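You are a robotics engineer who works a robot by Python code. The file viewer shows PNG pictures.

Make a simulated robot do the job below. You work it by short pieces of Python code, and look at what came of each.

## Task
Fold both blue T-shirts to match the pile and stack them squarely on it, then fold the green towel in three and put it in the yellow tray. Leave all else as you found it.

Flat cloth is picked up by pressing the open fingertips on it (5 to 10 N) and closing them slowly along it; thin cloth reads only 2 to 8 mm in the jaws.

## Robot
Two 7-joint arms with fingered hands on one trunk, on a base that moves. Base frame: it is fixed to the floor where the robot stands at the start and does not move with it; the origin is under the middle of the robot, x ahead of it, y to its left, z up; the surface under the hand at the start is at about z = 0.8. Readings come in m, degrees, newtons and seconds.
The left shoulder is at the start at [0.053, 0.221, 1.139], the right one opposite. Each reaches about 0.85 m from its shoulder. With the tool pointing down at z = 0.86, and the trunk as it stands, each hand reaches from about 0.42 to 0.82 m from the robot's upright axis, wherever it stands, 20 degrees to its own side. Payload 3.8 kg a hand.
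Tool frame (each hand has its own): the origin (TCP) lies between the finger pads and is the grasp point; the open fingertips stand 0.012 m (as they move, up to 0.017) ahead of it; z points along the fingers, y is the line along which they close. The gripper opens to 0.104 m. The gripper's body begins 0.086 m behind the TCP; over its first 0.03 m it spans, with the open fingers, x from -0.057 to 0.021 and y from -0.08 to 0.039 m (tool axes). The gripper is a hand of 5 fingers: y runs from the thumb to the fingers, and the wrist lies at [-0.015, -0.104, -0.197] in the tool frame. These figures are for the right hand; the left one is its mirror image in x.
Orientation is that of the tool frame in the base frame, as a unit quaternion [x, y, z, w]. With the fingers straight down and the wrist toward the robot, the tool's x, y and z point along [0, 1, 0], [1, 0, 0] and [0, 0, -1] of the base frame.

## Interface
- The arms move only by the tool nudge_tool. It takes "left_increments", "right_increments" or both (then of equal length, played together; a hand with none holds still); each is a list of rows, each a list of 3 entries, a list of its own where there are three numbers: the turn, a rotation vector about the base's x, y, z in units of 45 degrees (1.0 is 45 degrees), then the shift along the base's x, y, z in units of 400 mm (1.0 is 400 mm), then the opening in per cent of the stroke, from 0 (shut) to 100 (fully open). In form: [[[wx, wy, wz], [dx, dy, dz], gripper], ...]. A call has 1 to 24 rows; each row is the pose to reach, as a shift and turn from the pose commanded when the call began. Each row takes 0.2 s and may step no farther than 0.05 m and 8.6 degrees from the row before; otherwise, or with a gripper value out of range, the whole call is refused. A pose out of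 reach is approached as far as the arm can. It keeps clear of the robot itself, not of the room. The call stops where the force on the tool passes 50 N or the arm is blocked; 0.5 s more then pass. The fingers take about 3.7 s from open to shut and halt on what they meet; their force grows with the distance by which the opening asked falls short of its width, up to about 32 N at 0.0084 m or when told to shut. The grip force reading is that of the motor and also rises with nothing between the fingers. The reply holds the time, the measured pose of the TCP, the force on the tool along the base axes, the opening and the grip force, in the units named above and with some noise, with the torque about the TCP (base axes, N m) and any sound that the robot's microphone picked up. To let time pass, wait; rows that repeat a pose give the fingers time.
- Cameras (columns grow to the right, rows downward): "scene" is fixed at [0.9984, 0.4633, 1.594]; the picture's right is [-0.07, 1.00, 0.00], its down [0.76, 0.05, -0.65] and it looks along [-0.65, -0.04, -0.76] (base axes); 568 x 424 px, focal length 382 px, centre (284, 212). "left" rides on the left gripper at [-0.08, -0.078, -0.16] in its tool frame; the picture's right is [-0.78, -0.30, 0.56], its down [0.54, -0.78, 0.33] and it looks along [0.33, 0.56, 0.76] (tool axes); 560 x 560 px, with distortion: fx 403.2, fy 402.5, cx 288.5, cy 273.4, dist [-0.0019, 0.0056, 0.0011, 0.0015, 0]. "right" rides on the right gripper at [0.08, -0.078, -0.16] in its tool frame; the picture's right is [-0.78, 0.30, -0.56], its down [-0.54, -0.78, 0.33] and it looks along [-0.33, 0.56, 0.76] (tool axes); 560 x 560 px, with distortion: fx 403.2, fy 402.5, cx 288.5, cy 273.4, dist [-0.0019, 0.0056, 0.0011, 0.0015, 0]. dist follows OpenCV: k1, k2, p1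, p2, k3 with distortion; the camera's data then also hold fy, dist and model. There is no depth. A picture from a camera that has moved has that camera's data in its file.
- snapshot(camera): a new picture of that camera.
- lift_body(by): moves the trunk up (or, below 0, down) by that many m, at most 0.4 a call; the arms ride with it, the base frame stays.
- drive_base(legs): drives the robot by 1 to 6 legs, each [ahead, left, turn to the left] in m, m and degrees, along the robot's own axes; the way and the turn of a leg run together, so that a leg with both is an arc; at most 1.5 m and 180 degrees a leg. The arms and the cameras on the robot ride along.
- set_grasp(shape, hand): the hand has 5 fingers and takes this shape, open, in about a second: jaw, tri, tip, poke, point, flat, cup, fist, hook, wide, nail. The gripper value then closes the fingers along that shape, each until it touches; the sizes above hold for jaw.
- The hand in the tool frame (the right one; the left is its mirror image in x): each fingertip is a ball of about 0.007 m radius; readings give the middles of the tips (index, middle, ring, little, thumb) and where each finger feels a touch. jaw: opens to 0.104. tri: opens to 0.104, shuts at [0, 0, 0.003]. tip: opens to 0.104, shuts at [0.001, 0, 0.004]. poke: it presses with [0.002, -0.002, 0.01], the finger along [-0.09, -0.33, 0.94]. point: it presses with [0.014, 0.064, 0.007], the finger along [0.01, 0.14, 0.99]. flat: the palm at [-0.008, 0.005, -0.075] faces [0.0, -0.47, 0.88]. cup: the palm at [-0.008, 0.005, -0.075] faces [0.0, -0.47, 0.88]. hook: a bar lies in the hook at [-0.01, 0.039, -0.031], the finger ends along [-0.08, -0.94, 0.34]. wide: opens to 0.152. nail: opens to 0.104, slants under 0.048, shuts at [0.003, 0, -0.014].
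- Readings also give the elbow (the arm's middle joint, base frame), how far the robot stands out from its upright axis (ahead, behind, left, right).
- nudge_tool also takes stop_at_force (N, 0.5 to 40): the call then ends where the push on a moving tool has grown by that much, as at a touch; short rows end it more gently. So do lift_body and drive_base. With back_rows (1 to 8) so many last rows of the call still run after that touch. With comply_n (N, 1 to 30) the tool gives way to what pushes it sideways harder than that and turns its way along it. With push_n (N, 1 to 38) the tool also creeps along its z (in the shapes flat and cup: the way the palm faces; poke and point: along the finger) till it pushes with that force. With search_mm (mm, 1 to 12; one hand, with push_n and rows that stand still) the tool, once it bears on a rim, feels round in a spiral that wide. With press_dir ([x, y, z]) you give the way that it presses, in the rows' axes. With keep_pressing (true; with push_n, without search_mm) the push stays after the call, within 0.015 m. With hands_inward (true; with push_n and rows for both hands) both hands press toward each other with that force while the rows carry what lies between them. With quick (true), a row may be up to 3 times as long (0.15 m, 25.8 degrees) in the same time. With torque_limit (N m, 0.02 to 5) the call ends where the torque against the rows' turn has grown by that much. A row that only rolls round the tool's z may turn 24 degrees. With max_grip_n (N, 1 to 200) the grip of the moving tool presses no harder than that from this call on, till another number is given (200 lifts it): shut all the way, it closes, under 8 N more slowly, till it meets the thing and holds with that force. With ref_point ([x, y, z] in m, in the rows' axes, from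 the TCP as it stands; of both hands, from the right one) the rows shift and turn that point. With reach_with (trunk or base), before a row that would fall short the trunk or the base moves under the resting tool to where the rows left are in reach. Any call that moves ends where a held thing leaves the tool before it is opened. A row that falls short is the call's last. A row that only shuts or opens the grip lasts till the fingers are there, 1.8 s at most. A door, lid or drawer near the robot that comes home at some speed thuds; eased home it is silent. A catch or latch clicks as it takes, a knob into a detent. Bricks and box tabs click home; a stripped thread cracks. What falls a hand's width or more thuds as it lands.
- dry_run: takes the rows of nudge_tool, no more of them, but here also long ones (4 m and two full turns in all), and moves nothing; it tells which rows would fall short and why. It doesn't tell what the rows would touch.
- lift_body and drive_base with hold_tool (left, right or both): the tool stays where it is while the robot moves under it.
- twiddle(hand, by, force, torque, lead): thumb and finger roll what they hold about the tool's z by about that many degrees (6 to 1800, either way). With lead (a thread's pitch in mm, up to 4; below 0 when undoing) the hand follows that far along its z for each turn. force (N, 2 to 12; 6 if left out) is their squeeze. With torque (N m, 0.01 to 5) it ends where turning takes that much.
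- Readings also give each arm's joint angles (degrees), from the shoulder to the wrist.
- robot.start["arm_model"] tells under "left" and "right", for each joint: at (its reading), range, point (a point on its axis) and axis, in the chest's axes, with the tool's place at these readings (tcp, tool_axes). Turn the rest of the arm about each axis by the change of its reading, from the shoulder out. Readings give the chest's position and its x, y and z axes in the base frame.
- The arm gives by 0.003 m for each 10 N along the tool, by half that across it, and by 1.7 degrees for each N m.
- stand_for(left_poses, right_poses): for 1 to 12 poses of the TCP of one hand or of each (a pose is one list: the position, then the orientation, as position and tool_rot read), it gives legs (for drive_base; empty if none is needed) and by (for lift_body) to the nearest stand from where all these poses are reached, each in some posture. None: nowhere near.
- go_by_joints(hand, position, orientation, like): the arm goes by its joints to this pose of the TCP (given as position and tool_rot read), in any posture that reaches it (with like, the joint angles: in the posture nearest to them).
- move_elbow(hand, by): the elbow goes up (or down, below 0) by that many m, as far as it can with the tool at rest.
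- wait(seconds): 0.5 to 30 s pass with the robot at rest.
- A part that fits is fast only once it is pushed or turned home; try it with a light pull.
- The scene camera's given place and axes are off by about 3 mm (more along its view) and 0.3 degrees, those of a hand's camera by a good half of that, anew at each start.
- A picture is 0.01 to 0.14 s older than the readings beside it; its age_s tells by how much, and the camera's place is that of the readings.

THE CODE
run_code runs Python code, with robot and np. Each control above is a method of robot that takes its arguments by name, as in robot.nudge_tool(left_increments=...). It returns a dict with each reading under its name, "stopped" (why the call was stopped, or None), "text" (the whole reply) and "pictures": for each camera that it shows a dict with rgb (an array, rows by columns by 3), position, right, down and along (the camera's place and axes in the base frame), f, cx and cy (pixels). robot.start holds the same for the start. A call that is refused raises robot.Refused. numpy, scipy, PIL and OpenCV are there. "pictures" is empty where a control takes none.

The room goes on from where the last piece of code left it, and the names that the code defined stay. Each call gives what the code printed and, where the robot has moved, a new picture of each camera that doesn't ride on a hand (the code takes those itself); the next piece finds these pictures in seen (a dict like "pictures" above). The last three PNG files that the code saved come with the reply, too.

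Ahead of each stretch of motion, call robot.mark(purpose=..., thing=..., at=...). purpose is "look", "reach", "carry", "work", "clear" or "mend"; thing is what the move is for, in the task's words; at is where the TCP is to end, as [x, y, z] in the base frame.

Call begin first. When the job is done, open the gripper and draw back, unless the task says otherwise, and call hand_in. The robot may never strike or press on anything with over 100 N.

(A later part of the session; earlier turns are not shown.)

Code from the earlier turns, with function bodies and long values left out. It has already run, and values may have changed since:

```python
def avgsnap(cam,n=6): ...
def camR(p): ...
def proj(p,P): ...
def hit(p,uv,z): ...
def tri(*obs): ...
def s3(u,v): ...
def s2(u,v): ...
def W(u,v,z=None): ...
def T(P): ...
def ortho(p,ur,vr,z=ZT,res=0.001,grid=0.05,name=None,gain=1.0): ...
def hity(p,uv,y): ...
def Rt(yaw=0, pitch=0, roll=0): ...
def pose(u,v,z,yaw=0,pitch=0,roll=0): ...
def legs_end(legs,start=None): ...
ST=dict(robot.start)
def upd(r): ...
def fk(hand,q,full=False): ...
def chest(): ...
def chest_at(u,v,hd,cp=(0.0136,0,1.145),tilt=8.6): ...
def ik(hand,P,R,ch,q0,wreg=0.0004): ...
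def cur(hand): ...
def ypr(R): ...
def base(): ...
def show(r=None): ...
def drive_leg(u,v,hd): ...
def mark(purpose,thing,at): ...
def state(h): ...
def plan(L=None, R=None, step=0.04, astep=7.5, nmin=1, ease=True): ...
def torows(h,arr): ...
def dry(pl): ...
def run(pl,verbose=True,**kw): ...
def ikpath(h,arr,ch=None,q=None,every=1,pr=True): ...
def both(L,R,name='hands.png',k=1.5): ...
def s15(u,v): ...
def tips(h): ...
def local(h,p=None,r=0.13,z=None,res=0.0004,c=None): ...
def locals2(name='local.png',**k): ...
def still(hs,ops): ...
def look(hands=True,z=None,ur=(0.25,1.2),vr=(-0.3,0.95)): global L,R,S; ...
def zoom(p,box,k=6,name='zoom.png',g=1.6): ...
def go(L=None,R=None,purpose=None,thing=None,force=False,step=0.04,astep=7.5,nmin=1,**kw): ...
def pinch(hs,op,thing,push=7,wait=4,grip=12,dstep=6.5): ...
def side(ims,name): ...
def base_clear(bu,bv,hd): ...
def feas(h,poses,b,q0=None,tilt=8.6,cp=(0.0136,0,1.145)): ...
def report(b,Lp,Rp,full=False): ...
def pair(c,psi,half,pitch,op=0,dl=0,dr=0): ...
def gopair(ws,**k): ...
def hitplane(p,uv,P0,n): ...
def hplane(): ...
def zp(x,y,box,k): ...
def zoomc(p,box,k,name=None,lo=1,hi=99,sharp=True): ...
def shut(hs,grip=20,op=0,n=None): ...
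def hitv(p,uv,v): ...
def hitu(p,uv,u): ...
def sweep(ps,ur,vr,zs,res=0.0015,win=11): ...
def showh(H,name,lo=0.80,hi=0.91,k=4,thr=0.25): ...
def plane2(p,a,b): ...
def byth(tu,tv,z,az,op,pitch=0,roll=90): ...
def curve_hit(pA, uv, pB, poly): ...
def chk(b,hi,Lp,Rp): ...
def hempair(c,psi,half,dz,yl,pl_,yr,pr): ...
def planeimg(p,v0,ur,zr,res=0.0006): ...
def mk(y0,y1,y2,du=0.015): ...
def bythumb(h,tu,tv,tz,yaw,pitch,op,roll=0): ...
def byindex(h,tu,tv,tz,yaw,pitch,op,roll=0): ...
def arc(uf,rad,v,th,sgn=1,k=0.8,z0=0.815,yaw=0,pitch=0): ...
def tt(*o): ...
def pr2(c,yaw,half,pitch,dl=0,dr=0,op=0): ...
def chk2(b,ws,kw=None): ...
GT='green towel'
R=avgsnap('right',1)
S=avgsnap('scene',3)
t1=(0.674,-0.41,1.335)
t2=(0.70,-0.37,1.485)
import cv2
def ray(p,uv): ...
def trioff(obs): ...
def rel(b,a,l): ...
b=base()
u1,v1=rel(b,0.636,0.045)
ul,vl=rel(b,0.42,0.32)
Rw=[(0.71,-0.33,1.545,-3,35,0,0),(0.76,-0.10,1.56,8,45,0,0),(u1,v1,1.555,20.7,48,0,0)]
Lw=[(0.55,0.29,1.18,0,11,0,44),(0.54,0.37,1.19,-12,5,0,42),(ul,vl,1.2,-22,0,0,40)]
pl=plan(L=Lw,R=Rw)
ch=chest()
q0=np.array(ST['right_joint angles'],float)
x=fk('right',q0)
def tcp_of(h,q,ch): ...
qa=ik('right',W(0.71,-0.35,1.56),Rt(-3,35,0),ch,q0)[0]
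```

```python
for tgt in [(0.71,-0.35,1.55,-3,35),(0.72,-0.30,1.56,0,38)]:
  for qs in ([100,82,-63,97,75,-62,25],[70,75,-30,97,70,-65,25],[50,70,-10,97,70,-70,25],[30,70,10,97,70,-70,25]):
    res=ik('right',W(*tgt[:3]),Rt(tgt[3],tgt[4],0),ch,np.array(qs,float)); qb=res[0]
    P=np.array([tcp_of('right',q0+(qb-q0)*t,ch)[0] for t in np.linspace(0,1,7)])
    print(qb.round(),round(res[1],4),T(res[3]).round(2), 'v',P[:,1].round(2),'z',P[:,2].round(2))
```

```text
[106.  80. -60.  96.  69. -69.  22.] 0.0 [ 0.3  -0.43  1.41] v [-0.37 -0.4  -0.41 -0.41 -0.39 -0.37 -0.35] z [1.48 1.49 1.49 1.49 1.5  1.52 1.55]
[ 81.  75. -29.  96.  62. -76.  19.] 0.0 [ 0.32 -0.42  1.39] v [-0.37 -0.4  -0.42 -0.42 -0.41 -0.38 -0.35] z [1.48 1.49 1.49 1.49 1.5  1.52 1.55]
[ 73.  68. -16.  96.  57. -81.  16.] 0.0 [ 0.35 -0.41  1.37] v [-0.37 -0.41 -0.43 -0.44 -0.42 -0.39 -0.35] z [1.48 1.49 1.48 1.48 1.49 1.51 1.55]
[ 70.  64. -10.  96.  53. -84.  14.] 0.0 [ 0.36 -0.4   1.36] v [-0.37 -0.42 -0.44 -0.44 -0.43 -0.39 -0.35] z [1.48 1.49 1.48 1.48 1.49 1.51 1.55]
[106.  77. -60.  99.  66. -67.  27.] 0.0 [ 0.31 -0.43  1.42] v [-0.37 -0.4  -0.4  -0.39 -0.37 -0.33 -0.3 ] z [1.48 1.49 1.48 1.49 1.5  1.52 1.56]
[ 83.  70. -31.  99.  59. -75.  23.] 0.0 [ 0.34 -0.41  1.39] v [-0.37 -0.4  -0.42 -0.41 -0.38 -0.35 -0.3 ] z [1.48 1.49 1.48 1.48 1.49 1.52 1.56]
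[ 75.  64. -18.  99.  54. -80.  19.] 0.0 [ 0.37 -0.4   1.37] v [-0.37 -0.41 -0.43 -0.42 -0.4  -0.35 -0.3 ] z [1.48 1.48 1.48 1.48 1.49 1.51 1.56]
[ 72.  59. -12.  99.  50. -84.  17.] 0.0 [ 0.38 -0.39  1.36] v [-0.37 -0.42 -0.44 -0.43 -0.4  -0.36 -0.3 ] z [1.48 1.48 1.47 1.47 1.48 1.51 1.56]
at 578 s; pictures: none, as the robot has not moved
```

```python
pp=pose(0.71,-0.35,1.55,-3,35,0); print(pp)
pp=list(np.ravel(np.concatenate([np.ravel(x) for x in pp]))) if isinstance(pp,tuple) else list(pp)
mark('carry',GT,(0.71,-0.35,1.55))
r=robot.go_by_joints(hand='right',position=[float(x) for x in pp[:3]],orientation=[float(x) for x in pp[3:7]],like=[81,75,-29,96,62,-76,19]); upd(r); show(r)
Rw=[(0.73,-0.25,1.555,0,39,0,0),(0.765,-0.05,1.555,10,45,0,0),(u1,v1,1.55,20.7,48,0,0)]
pl=plan(L=Lw,R=Rw); print(dry(pl)); _=ikpath('right',pl['right'],every=3)
```

```text
[0.6495430765610579, 0.4524309800307618, 1.55, 0.2620798843840193, 0.9170006305045569, 0.289129188199351, 0.08263347013582528]
stopped: None [('stops so far', 1)]
t 580.0 base [0.159 0.06  7.7  ] trunk [-0.449, 0.008] out [0.52, 0.37, 0.54, 0.53]
left [0.555 0.266 1.179] [ 3.4 12.  -0.1] F [-0.7 -0.2  0.6] gap 0.0471 gf 0.0 q [ 44  61 -49 139  32 -81  62] el [0.23 0.54 1.28]
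right [ 0.71  -0.351  1.551] [-2.9 35.1 -0.1] F [-0.5  0.4 -0.4] gap 0.0055 gf 19.8 q [ 18 133  -5  96 111 -30  22] el [ 0.19 -0.38  1.58]
[('right hand would fall short', 'row 12, 13, 14, 15 (row 12: joint 2 at its end (1 is at the shoulder); short by 0.004 m and 0.0 degrees; another posture of the arm reaches the last pose; with reach_with the robot looks for a place from which the rows are in reach)')]
right [ 0.71 -0.33  1.55 -2.46 35.89 -0.07] err 0.000 0.0 [ 16 135  -5  97 110 -27  26] [ 0.19 -0.37  1.59]
right [ 0.74 -0.22  1.56  1.34 40.15  0.  ] err 0.000 0.0 [  7 144   5 104  90 -21  57] [ 0.21 -0.33  1.62]
right [ 0.76 -0.1   1.56  7.35 43.84  0.  ] err 0.000 0.0 [ -6 144  24 103  69 -27  79] [ 0.27 -0.31  1.62]
right [ 0.77  0.01  1.55 13.01 46.11  0.  ] err 0.000 0.0 [-29 144  52  97  58 -40  80] [ 0.35 -0.29  1.59]
right [ 0.78  0.13  1.55 18.22 47.64  0.  ] err 0.027 6.2 [-63 144  90  95  39 -48  71] [ 0.44 -0.28  1.5 ]
at 580 s; pictures: scene
```

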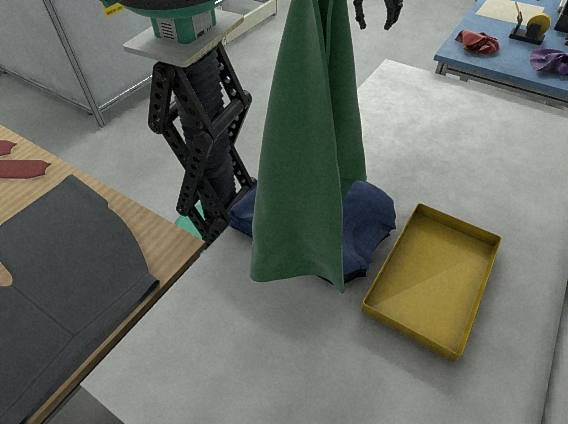

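```python
b=base(); u1,v1=rel(b,0.60,-0.22)
go(R=[(u1,v1,1.555,1,40,0,0)],purpose='carry',thing=GT,step=0.022)
print([base_clear(0.159+(0.135-0.159)*t,0.06+0.406*t,7.7+17.3*t) for t in (0,0.25,0.5,0.75,1)])
mark('carry',GT,(0.77,0.52,1.555))
r=robot.drive_base(legs=[drive_leg(0.135,0.466,25)]); upd(r); show(r)
S=avgsnap('scene',1);L=avgsnap('left',1);R=avgsnap('right',1);both(L,R)
```

```text
stopped: None [('stops so far', 1)]
t 586.0 base [0.159 0.06  7.7  ] trunk [-0.449, 0.008] out [0.63, 0.37, 0.54, 0.48]
left [0.555 0.266 1.179] [ 3.4 12.  -0.1] F [-0.7 -0.3  0.8] gap 0.0471 gf 0.0 q [ 44  61 -49 139  32 -81  62] el [0.23 0.54 1.28]
right [ 0.782 -0.077  1.554] [ 0.7 39.8  0.2] F [-0.3  0.4 -0.3] gap 0.0051 gf 20.1 q [-27 139  51  94  67 -50  70] el [ 0.34 -0.32  1.58]
[(np.float64(0.073), np.float64(0.115)), (np.float64(0.174), np.float64(0.113)), (np.float64(0.28), np.float64(0.111)), (np.float64(0.214), np.float64(0.111)), (np.float64(0.159), np.float64(0.111))]
stopped: None [('stops so far', 1)]
t 589.3 base [ 0.13   0.469 24.4  ] trunk [-0.449, 0.008] out [0.63, 0.36, 0.54, 0.48]
left [0.452 0.786 1.179] [20.6 12.  -0.2] F [-0.7 -0.2  0.7] gap 0.0471 gf 0.0 q [ 44  61 -49 139  32 -81  62] el [0.06 0.95 1.28]
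right [0.771 0.527 1.554] [18.1 39.9  0.1] F [-0.4  0.1 -0.1] gap 0.0051 gf 20.2 q [-27 139  51  94  67 -50  70] el [0.42 0.17 1.58]
at 590 s; pictures: scene, hands.png
```

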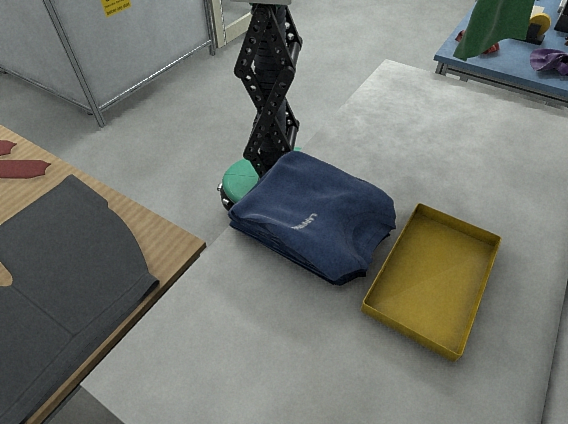

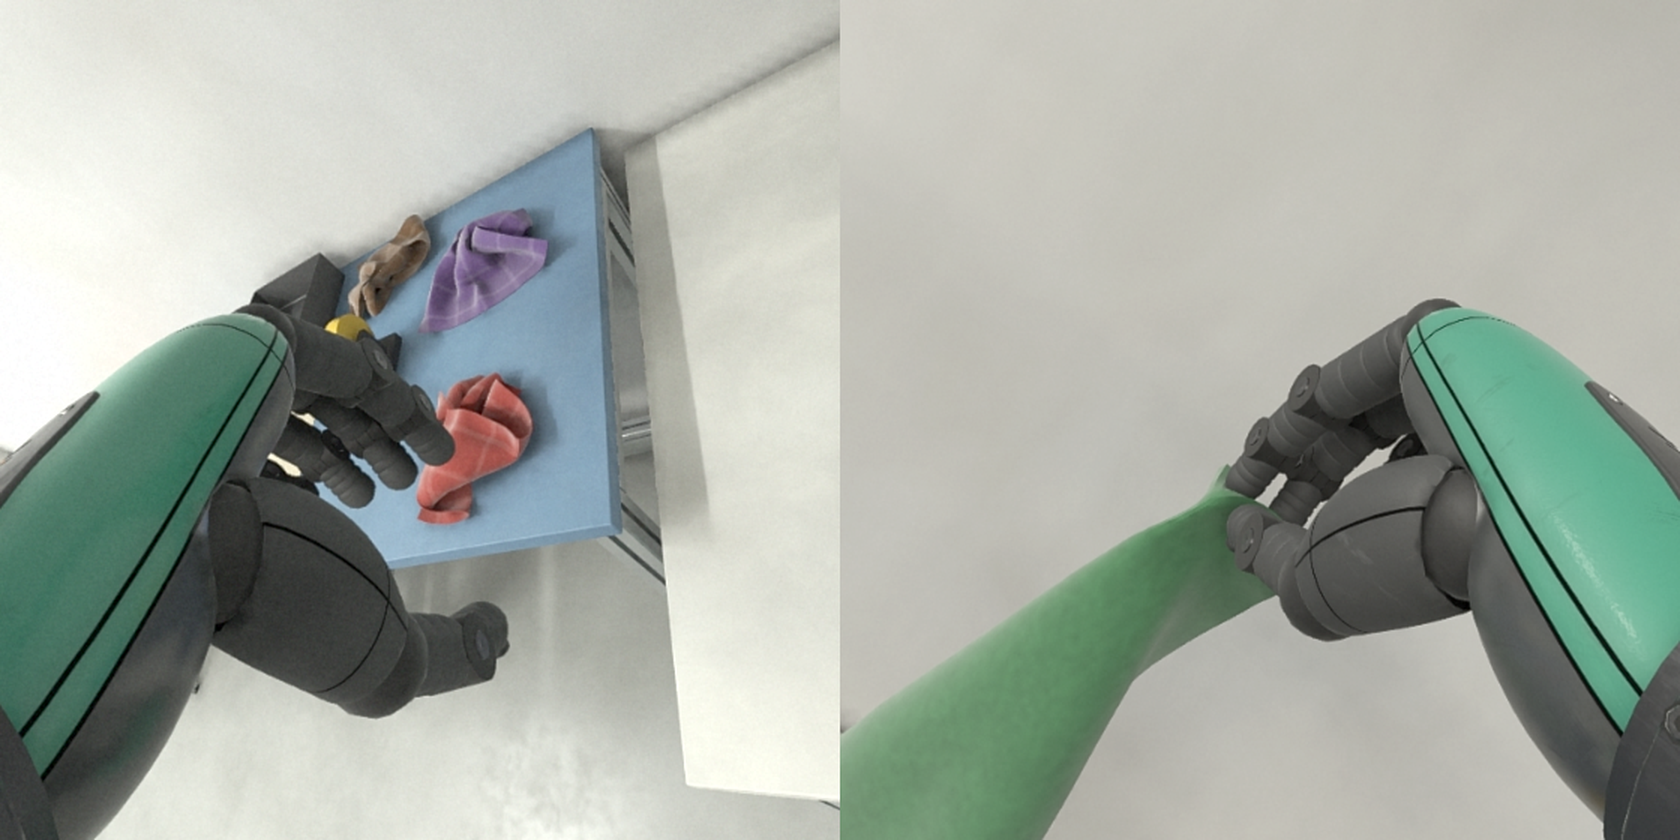

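```python
mark('work',GT,(0.771,0.527,1.325))
r=robot.lift_body(by=-0.23); upd(r); show(r)
Rw=[(0.755,0.505,1.23,18,35,0,0),(0.65,0.37,1.06,20,22,0,0),(0.55,0.245,0.90,22,12,0,0)]
Lw=[(0.47,0.77,0.97,0,10,0,42),(0.52,0.72,1.0,-25,6,0,42),(0.58,0.64,0.99,-40,0,0,42)]
pl=plan(L=Lw,R=Rw); print(dry(pl)); _=ikpath('right',pl['right'],every=2)
S=avgsnap('scene',2);zoomc(S,(380,0,568,200),5,'z1.png')
```

```text
stopped: None [('stops so far', 1)]
t 592.9 base [ 0.13   0.469 24.4  ] trunk [-0.219, 0.238] out [0.62, 0.36, 0.53, 0.48]
left [0.455 0.787 0.921] [20.6  8.2 -0.1] F [-0.6  0.   0.7] gap 0.0471 gf 0.0 q [ 34  56 -34 144  29 -87  56] el [0.08 0.94 0.99]
right [0.77  0.526 1.326] [18.1 39.9  0.3] F [-0.2  0.1 -0.4] gap 0.0051 gf 20.0 q [ -8 138  44 102  71 -50  71] el [0.43 0.16 1.36]
[('right hand would fall short', 'row 9, 10, 11, 12, 13, 14, 15, 16 (row 9: joint 4 at its end (1 is at the shoulder); short by 0.011 m and 0.0 degrees; the last pose is in reach with the trunk moved by 0.1 m; with reach_with the robot looks for a place from which the rows are in reach)')]
right [ 0.77  0.52  1.31 18.06 39.19  0.24] err 0.000 0.0 [ -8 137  44 104  70 -50  73] [0.43 0.16 1.35]
right [ 0.76  0.51  1.24 18.   35.81  0.01] err 0.000 0.0 [ -8 132  40 114  63 -52  79] [0.43 0.14 1.33]
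right [ 0.73  0.48  1.18 18.27 31.43  0.  ] err 0.000 0.0 [ -5 122  34 125  59 -54  79] [0.43 0.1  1.3 ]
right [ 0.7   0.43  1.13 18.99 27.22  0.  ] err 0.000 0.0 [  2 104  27 136  56 -62  70] [0.42 0.05 1.22]
right [ 0.66  0.38  1.08 19.77 23.25  0.  ] err 0.011 3.0 [  9  74  24 141  55 -79  47] [0.42 0.04 1.07]
right [ 0.63  0.34  1.02 20.45 19.53  0.  ] err 0.027 8.1 [  8  45  32 141  54 -95  22] [0.39 0.1  0.95]
right [ 0.59  0.3   0.97 21.13 16.03  0.  ] err 0.035 10.8 [   1   25   45  141   55 -100   -1] [0.32 0.16 0.88]
right [ 0.56  0.26  0.91 21.82 12.77  0.  ] err 0.034 10.3 [-16  13  57 141  64 -90 -17] [0.22 0.17 0.88]
at 594 s; pictures: scene, z1.png
```

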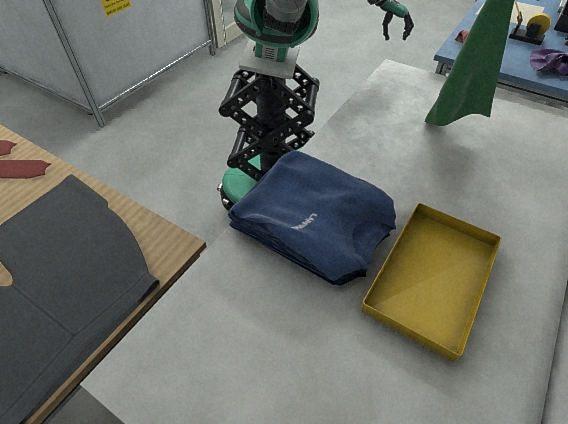

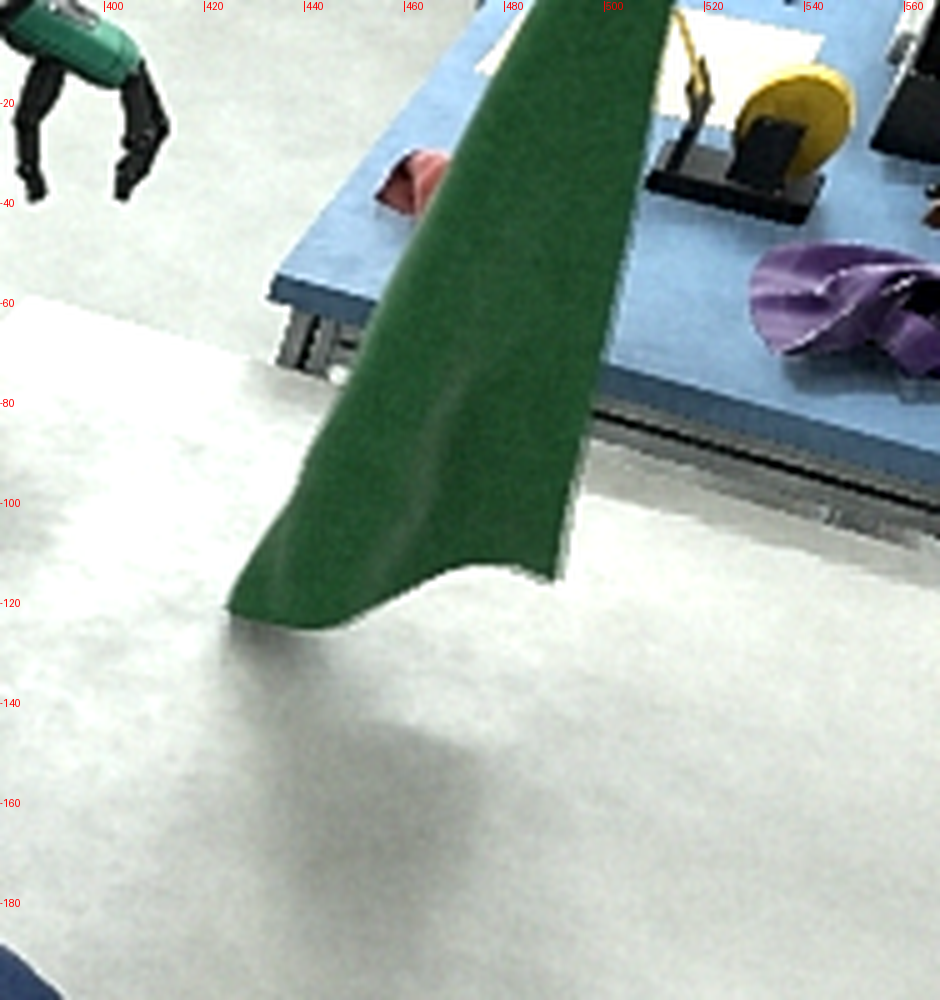

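```python
Rw=[(0.765,0.50,1.23,22,35,0,0),(0.71,0.36,1.06,26,20,0,0),(0.655,0.225,0.90,28,8,0,0)]
Lw=[(0.47,0.77,0.95,0,8,0,42),(0.52,0.72,0.99,-20,6,0,42),(0.58,0.62,0.99,-30,0,0,42)]
pl=plan(L=Lw,R=Rw); print(dry(pl)); _=ikpath('right',pl['right'],every=2)
```

```text
[('every row is in reach', '')]
right [ 0.77  0.52  1.31 18.8  39.24  0.24] err 0.000 0.0 [ -8 137  44 104  70 -50  72] [0.43 0.15 1.35]
right [ 0.77  0.5   1.24 21.6  35.76  0.01] err 0.000 0.0 [ -8 129  39 113  64 -47  74] [0.43 0.13 1.32]
right [ 0.75  0.47  1.17 23.57 30.69  0.  ] err 0.000 0.0 [ -6 117  33 121  62 -47  69] [0.43 0.08 1.28]
right [ 0.73  0.41  1.12 24.92 25.28  0.  ] err 0.000 0.0 [ -2  97  29 128  61 -55  53] [0.42 0.04 1.19]
right [ 0.71  0.36  1.06 25.97 20.16  0.  ] err 0.000 0.0 [ -9  75  38 133  61 -66  35] [0.4  0.03 1.08]
right [ 0.69  0.31  1.   26.87 15.49  0.  ] err 0.000 0.0 [-19  59  45 135  61 -69  20] [0.34 0.03 1.01]
right [ 0.67  0.26  0.94 27.61 11.09  0.  ] err 0.000 0.0 [-27  48  50 134  63 -68   6] [0.29 0.04 0.98]
right [ 0.66  0.23  0.9  28.    8.    0.  ] err 0.000 0.0 [-32  41  52 131  65 -66  -4] [0.25 0.05 0.97]
at 596 s; pictures: scene
```

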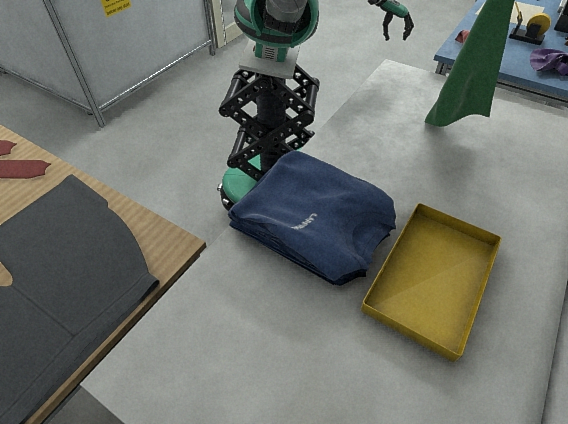

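```python
go(L=Lw,R=Rw,purpose='work',thing=GT,step=0.03)
look(ur=(0.45,1.0),vr=(0.1,0.8))
zoomc(S,(360,80,520,200),7,'z1.png')
```

```text
stopped: None [('stops so far', 1)]
t 601.5 base [ 0.13   0.469 24.4  ] trunk [-0.219, 0.238] out [0.54, 0.36, 0.37, 0.5]
left [0.581 0.62  0.988] [-29.7  -0.1  -0.2] F [-0.4 -0.   0.7] gap 0.044 gf 0.0 q [ 69  21 -50 108  58 -87  14] el [0.28 0.87 1.02]
right [0.656 0.225 0.897] [27.9  8.1 -0. ] F [-0.3  0.3  0.2] gap 0.004 gf 19.5 q [-28  38  50 131  63 -70  -6] el [0.25 0.06 0.96]
at 602 s; pictures: scene, map.png, hands.png, z1.png
```

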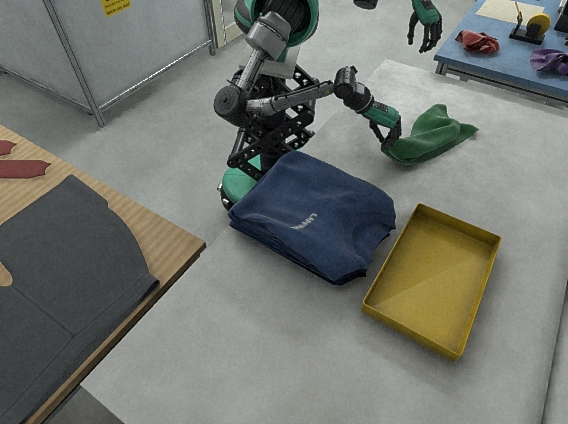

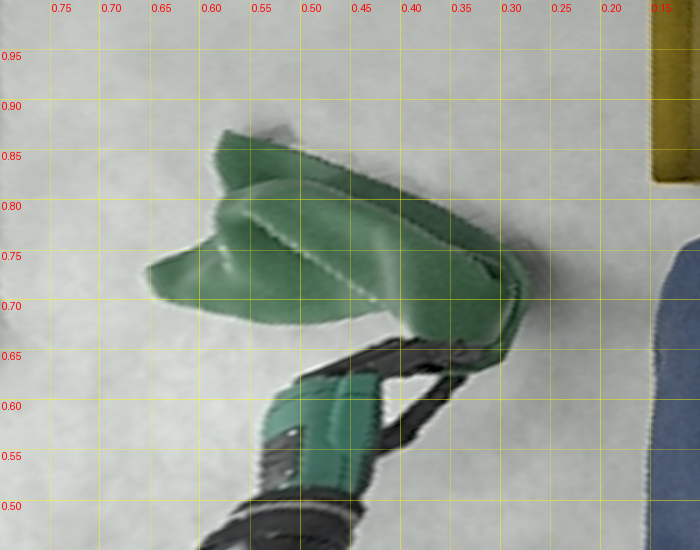

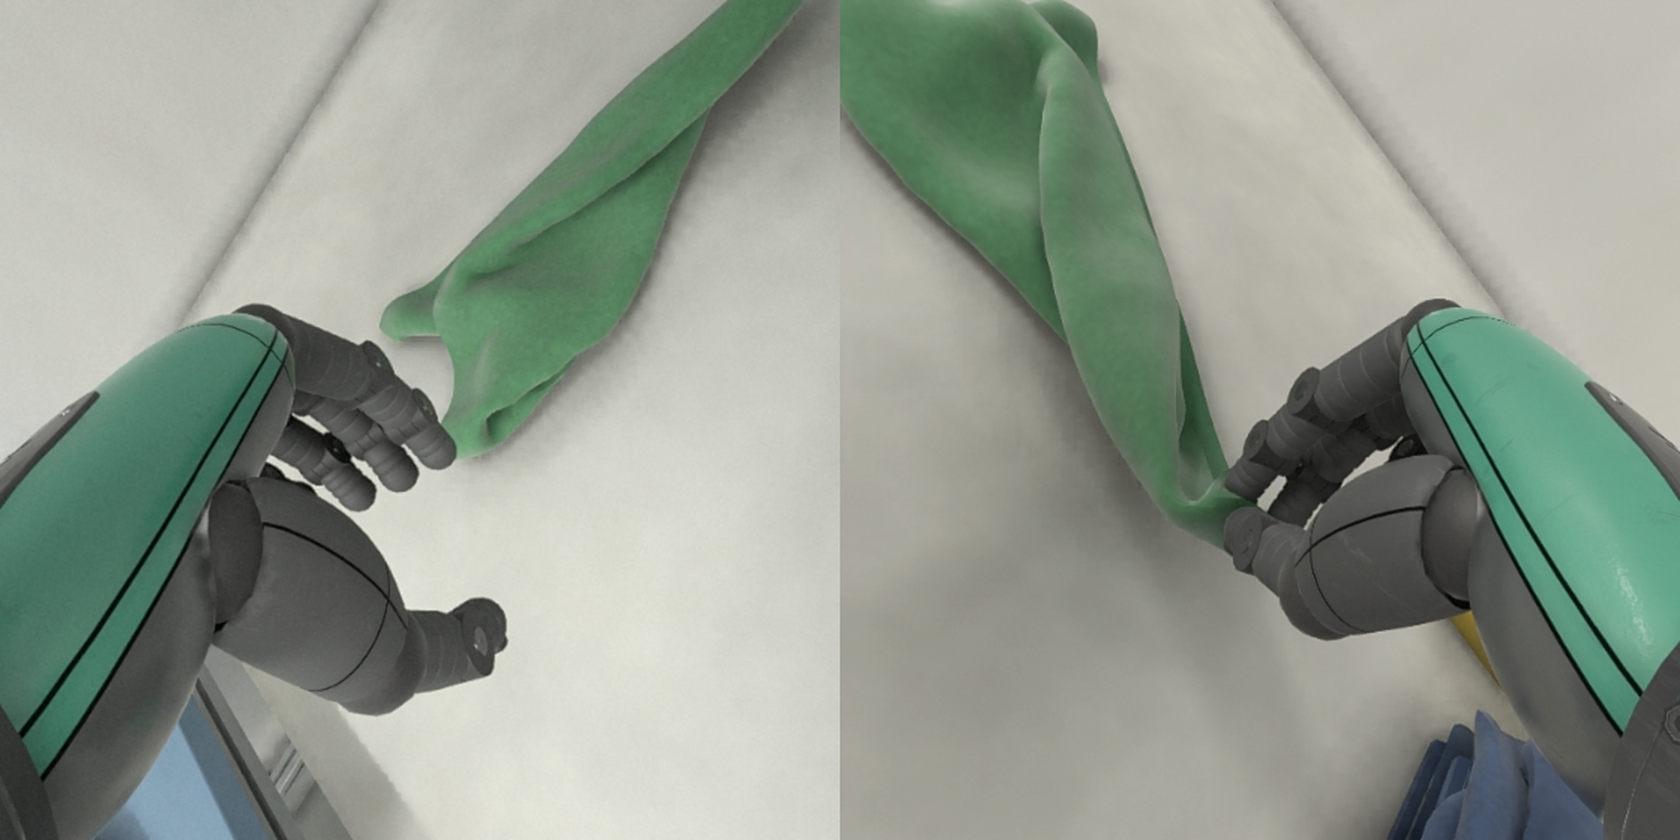

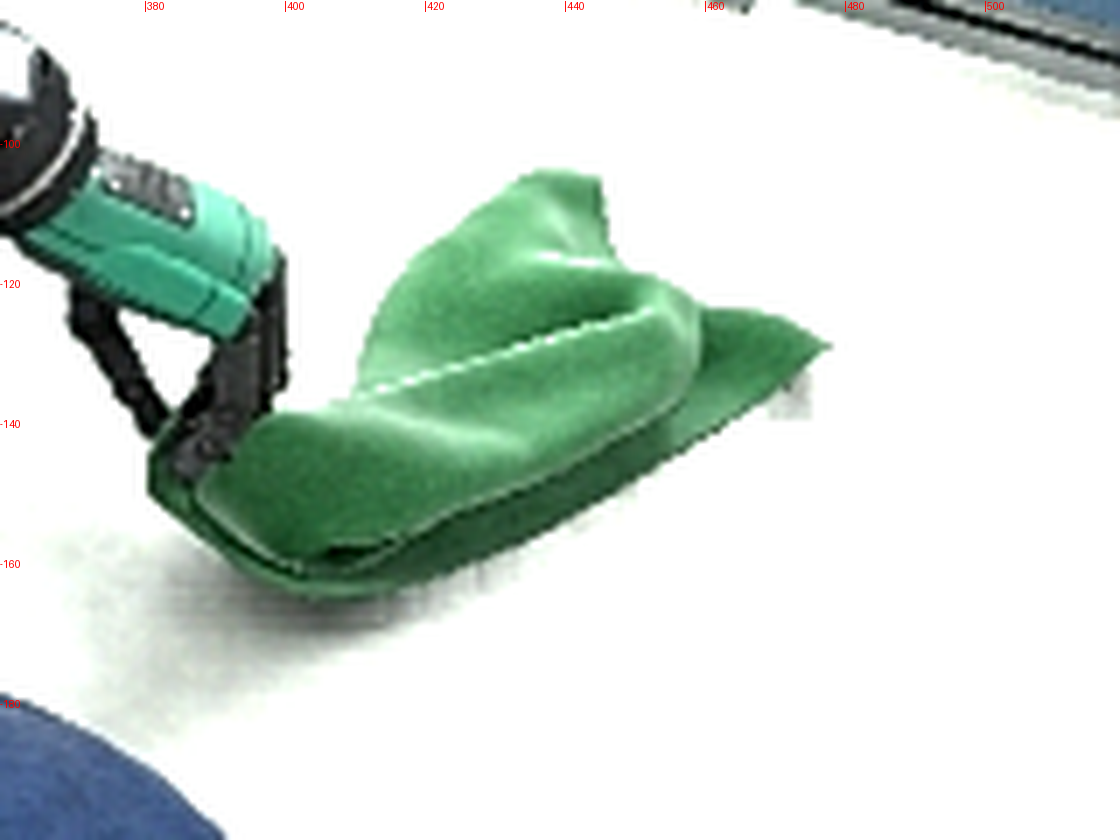

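```python
Rw=[(0.63,0.185,0.925,30,6,0,0),(0.61,0.16,0.965,32,6,0,0)]
Lw=[(0.68,0.58,0.96,-28,2,0,42),(0.76,0.54,0.93,-25,4,0,40)]
go(L=Lw,R=Rw,purpose='reach',thing=GT,step=0.022)
look(ur=(0.45,1.0),vr=(0.1,0.8))
zoomc(S,(340,80,500,200),7,'z1.png')
```

```text
stopped: None [('stops so far', 1)]
t 604.3 base [ 0.13   0.469 24.4  ] trunk [-0.219, 0.238] out [0.67, 0.36, 0.31, 0.55]
left [0.759 0.54  0.93 ] [-25.4   3.9  -0.2] F [-0.4 -0.2  0.9] gap 0.0425 gf 0.0 q [ 82  -7 -64  55  56 -61   6] el [0.37 0.75 1.07]
right [0.61  0.16  0.966] [32.  6. -0.] F [-0.   0.4 -0.3] gap 0.004 gf 20.2 q [-31  38  72 130  81 -85 -16] el [0.24 0.05 0.97]
at 604 s; pictures: scene, map.png, hands.png, z1.png
```

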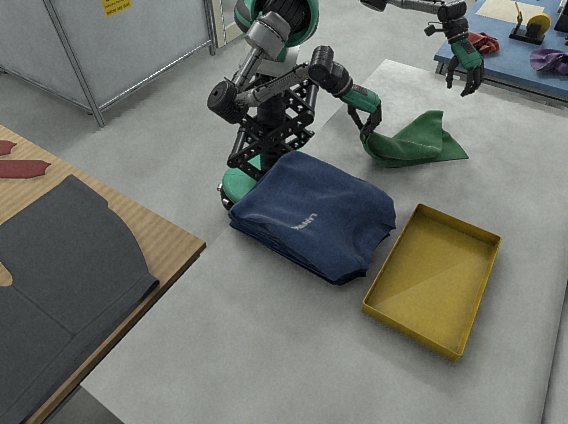

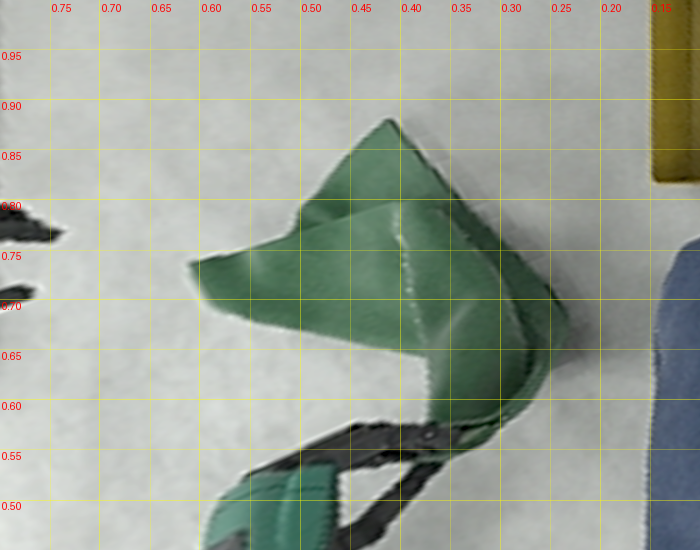

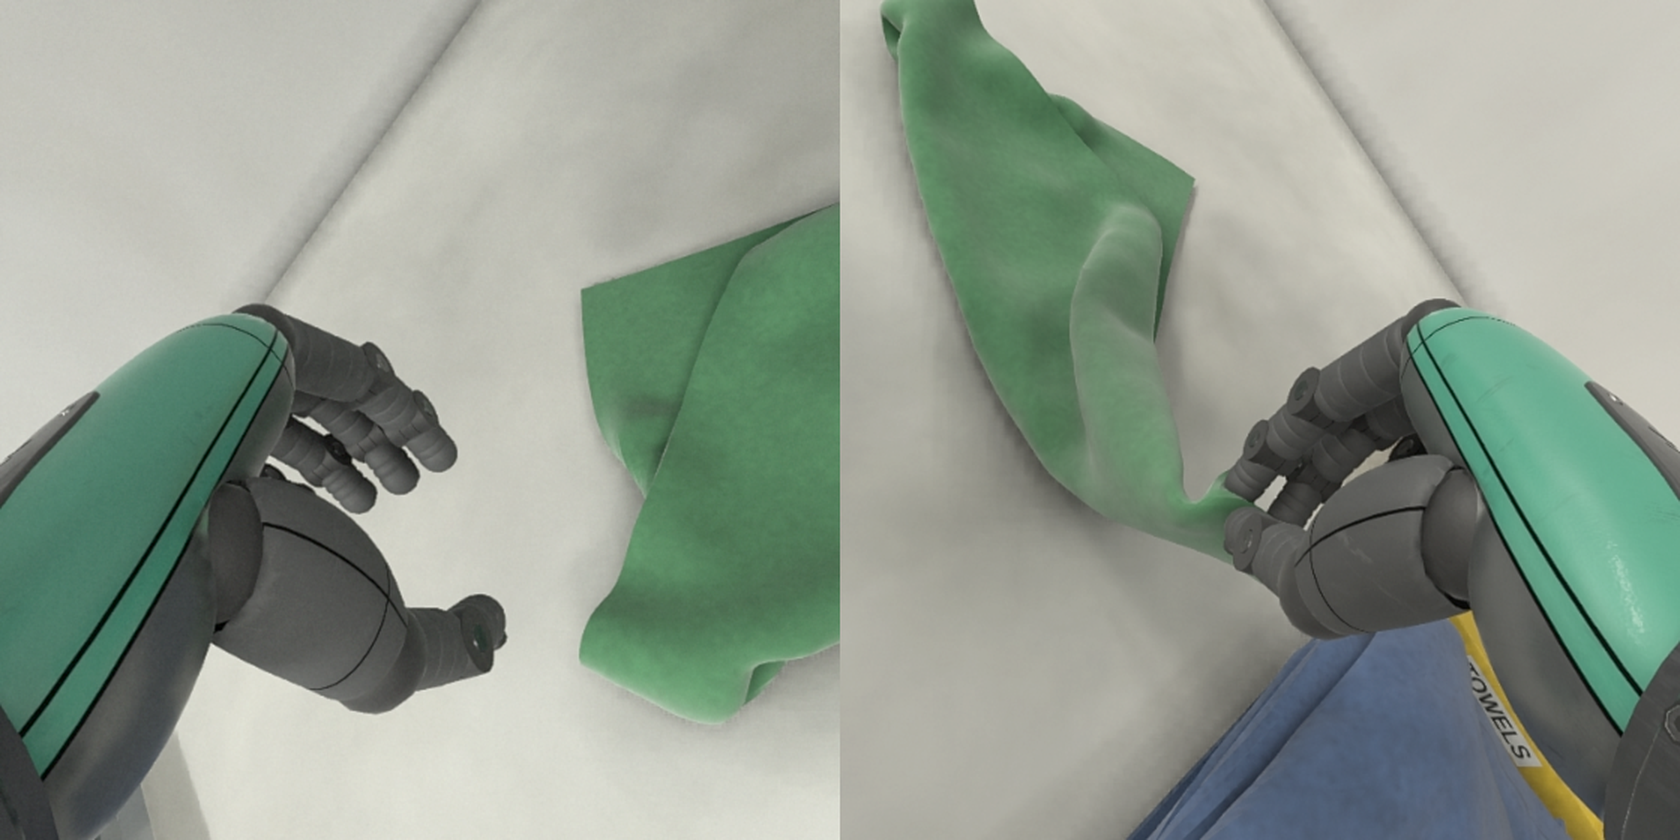

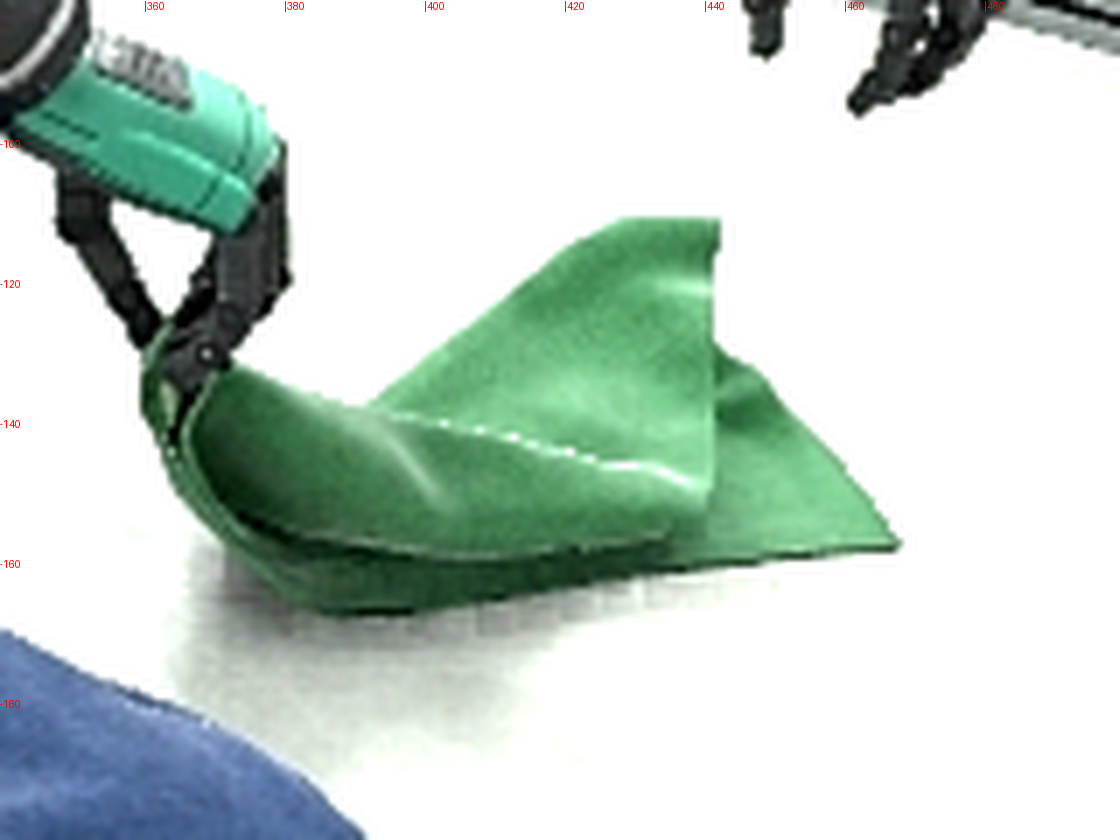

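```python
print(base_clear(0.20,0.46,-3))
mark('reach',GT,(0.76,0.54,0.93))
r=robot.drive_base(legs=[drive_leg(0.20,0.46,-3)],hold_tool='both'); upd(r); show(r)
go(L=[(0.835,0.42,0.865,-42,0,0,34)],purpose='reach',thing=GT)
L=avgsnap('left',2)
ortho(L,(0.74,0.95),(0.3,0.55),z=0.802,res=0.0004,name='map.png',gain=1.2)
```

```text
(np.float64(0.085), np.float64(0.083))
stopped: None [('stops so far', 1)]
t 609.1 base [ 0.203  0.461 -2.4  ] trunk [-0.218, 0.238] out [0.62, 0.37, 0.49, 0.58]
left [0.759 0.541 0.93 ] [-25.2   4.   -0.3] F [-0.4 -0.2  0.9] gap 0.0425 gf 0.1 q [ 66  46 -55 111  50 -72  34] el [0.47 0.86 1.03]
right [0.611 0.161 0.966] [32.1  6.   0.2] F [-0.2  0.5 -0.3] gap 0.004 gf 20.1 q [-19  73  36 132  86 -62  -3] el [ 0.22 -0.05  1.07]
stopped: None [('stops so far', 1)]
t 610.6 base [ 0.203  0.461 -2.4  ] trunk [-0.218, 0.238] out [0.7, 0.37, 0.36, 0.58]
left [0.835 0.42  0.865] [-42.   -0.3   0.1] F [-0.7  0.1  0.5] gap 0.0359 gf 0.1 q [ 72  17 -62  72  55 -63   7] el [0.53 0.73 1.03]
right [0.611 0.161 0.965] [32.1  6.   0.2] F [-0.3  0.4 -0.2] gap 0.004 gf 20.4 q [-19  73  36 132  86 -62  -3] el [ 0.22 -0.05  1.07]
at 611 s; pictures: scene, map.png
```

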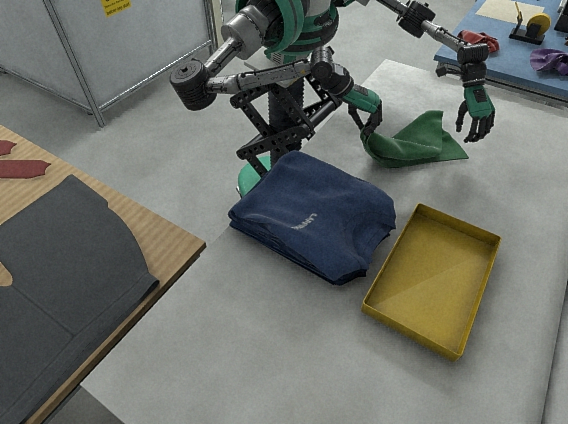

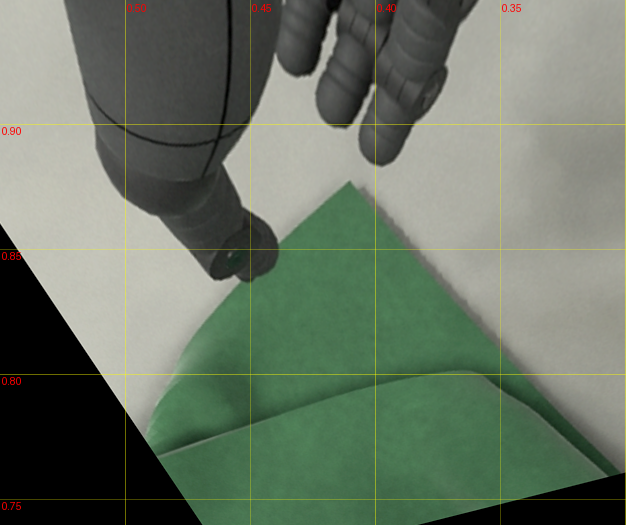

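```python
go(L=[(0.8375,0.4115,0.814,-46,0,0,34)],purpose='reach',thing=GT,step=0.02)
pinch(['left'],34,GT,push=7,wait=4,grip=20)
L=avgsnap('left',1);R=avgsnap('right',1);both(L,R)
```

```text
stopped: None [('stops so far', 1)]
t 612.0 base [ 0.203  0.461 -2.4  ] trunk [-0.218, 0.238] out [0.71, 0.37, 0.35, 0.58]
left [0.838 0.412 0.813] [-46.1   0.5  -0.2] F [-0.5  0.2  1.2] gap 0.0363 gf 0.0 q [ 69  14 -63  65  57 -56  -1] el [0.53 0.71 1.01]
right [0.611 0.161 0.965] [32.1  5.9  0.3] F [-0.2  0.5 -0.2] gap 0.004 gf 20.0 q [-19  73  36 132  86 -62  -3] el [ 0.22 -0.05  1.07]
stopped: None [('left_mean force', [-0.55, -0.44, 5.3]), ('right_mean force', [-0.57, -0.02, -0.12]), ('stops so far', 1)]
t 615.1 base [ 0.203  0.461 -2.4  ] trunk [-0.218, 0.238] out [0.7, 0.37, 0.35, 0.58]
left [0.837 0.411 0.809] [-46.1   0.7  -0.2] F [-1.   0.   7.8] gap 0.0097 gf 20.0 q [ 68  14 -63  65  57 -55  -2] el [0.53 0.71 1.01]
right [0.61  0.161 0.966] [32.1  6.   0.2] F [-0.3  0.4 -0.1] gap 0.004 gf 19.5 q [-19  73  36 132  86 -62  -3] el [ 0.22 -0.05  1.07]
at 615 s; pictures: scene, hands.png
```

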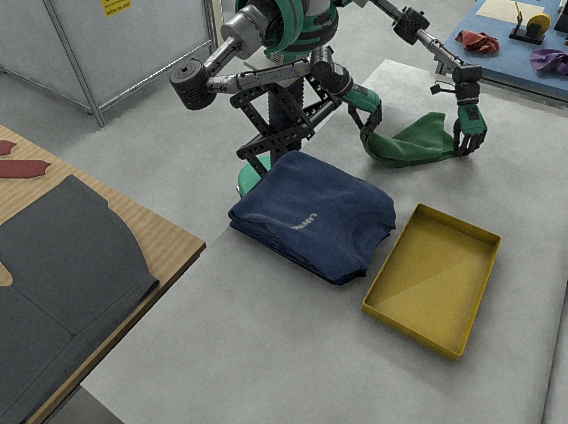

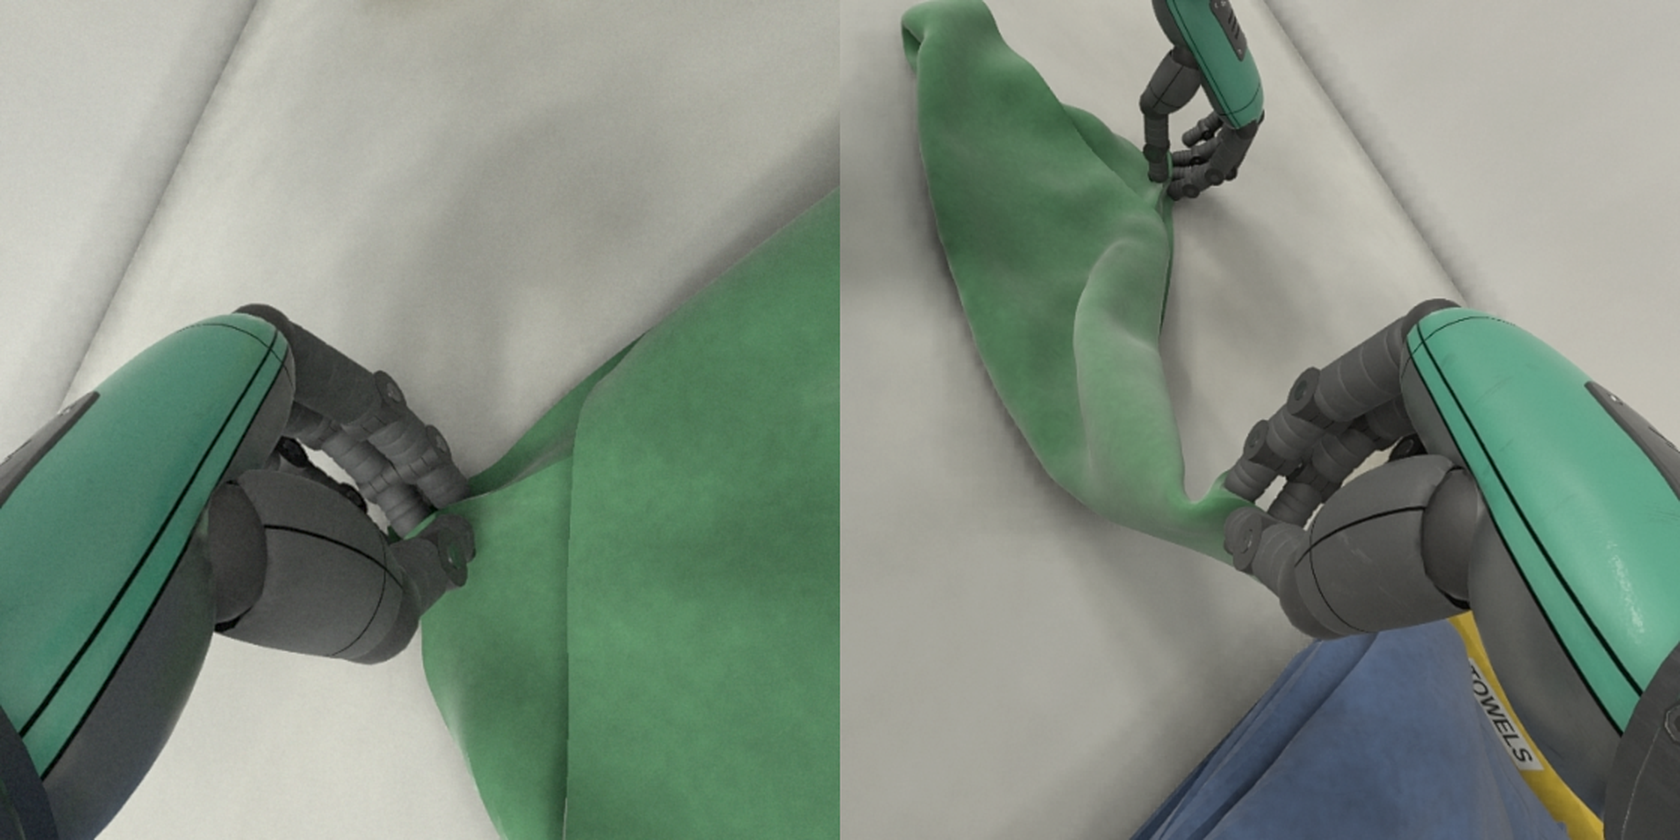

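```python
Lw=[(0.835,0.42,0.86,-44,2,0,0),(0.82,0.55,1.04,-20,12,0,0),(0.80,0.685,1.20,0,25,0,0)]
Rw=[(0.625,0.168,0.99,25,8,0,0),(0.71,0.20,1.10,0,16,0,0),(0.80,0.245,1.20,-25,25,0,0)]
go(L=Lw,R=Rw,purpose='work',thing=GT,step=0.03)
S=avgsnap('scene',2);L=avgsnap('left',1);R=avgsnap('right',1);both(L,R)
zoomc(S,(400,0,568,200),5,'z1.png')
```

```text
stopped: None [('stops so far', 1)]
t 619.2 base [ 0.203  0.461 -2.4  ] trunk [-0.218, 0.238] out [0.64, 0.37, 0.52, 0.45]
left [0.799 0.684 1.196] [-0.1 24.6 -0.1] F [-0.8 -6.2  0. ] gap 0.0033 gf 20.1 q [ 84  53 -38 110  48 -88  40] el [0.47 0.89 1.11]
right [0.801 0.248 1.201] [-25.1  24.9   0.3] F [-0.4  6.4  0.1] gap 0.0033 gf 20.0 q [-27 144  57 101  70 -74  85] el [0.4  0.08 1.33]
at 619 s; pictures: scene, hands.png, z1.png
```

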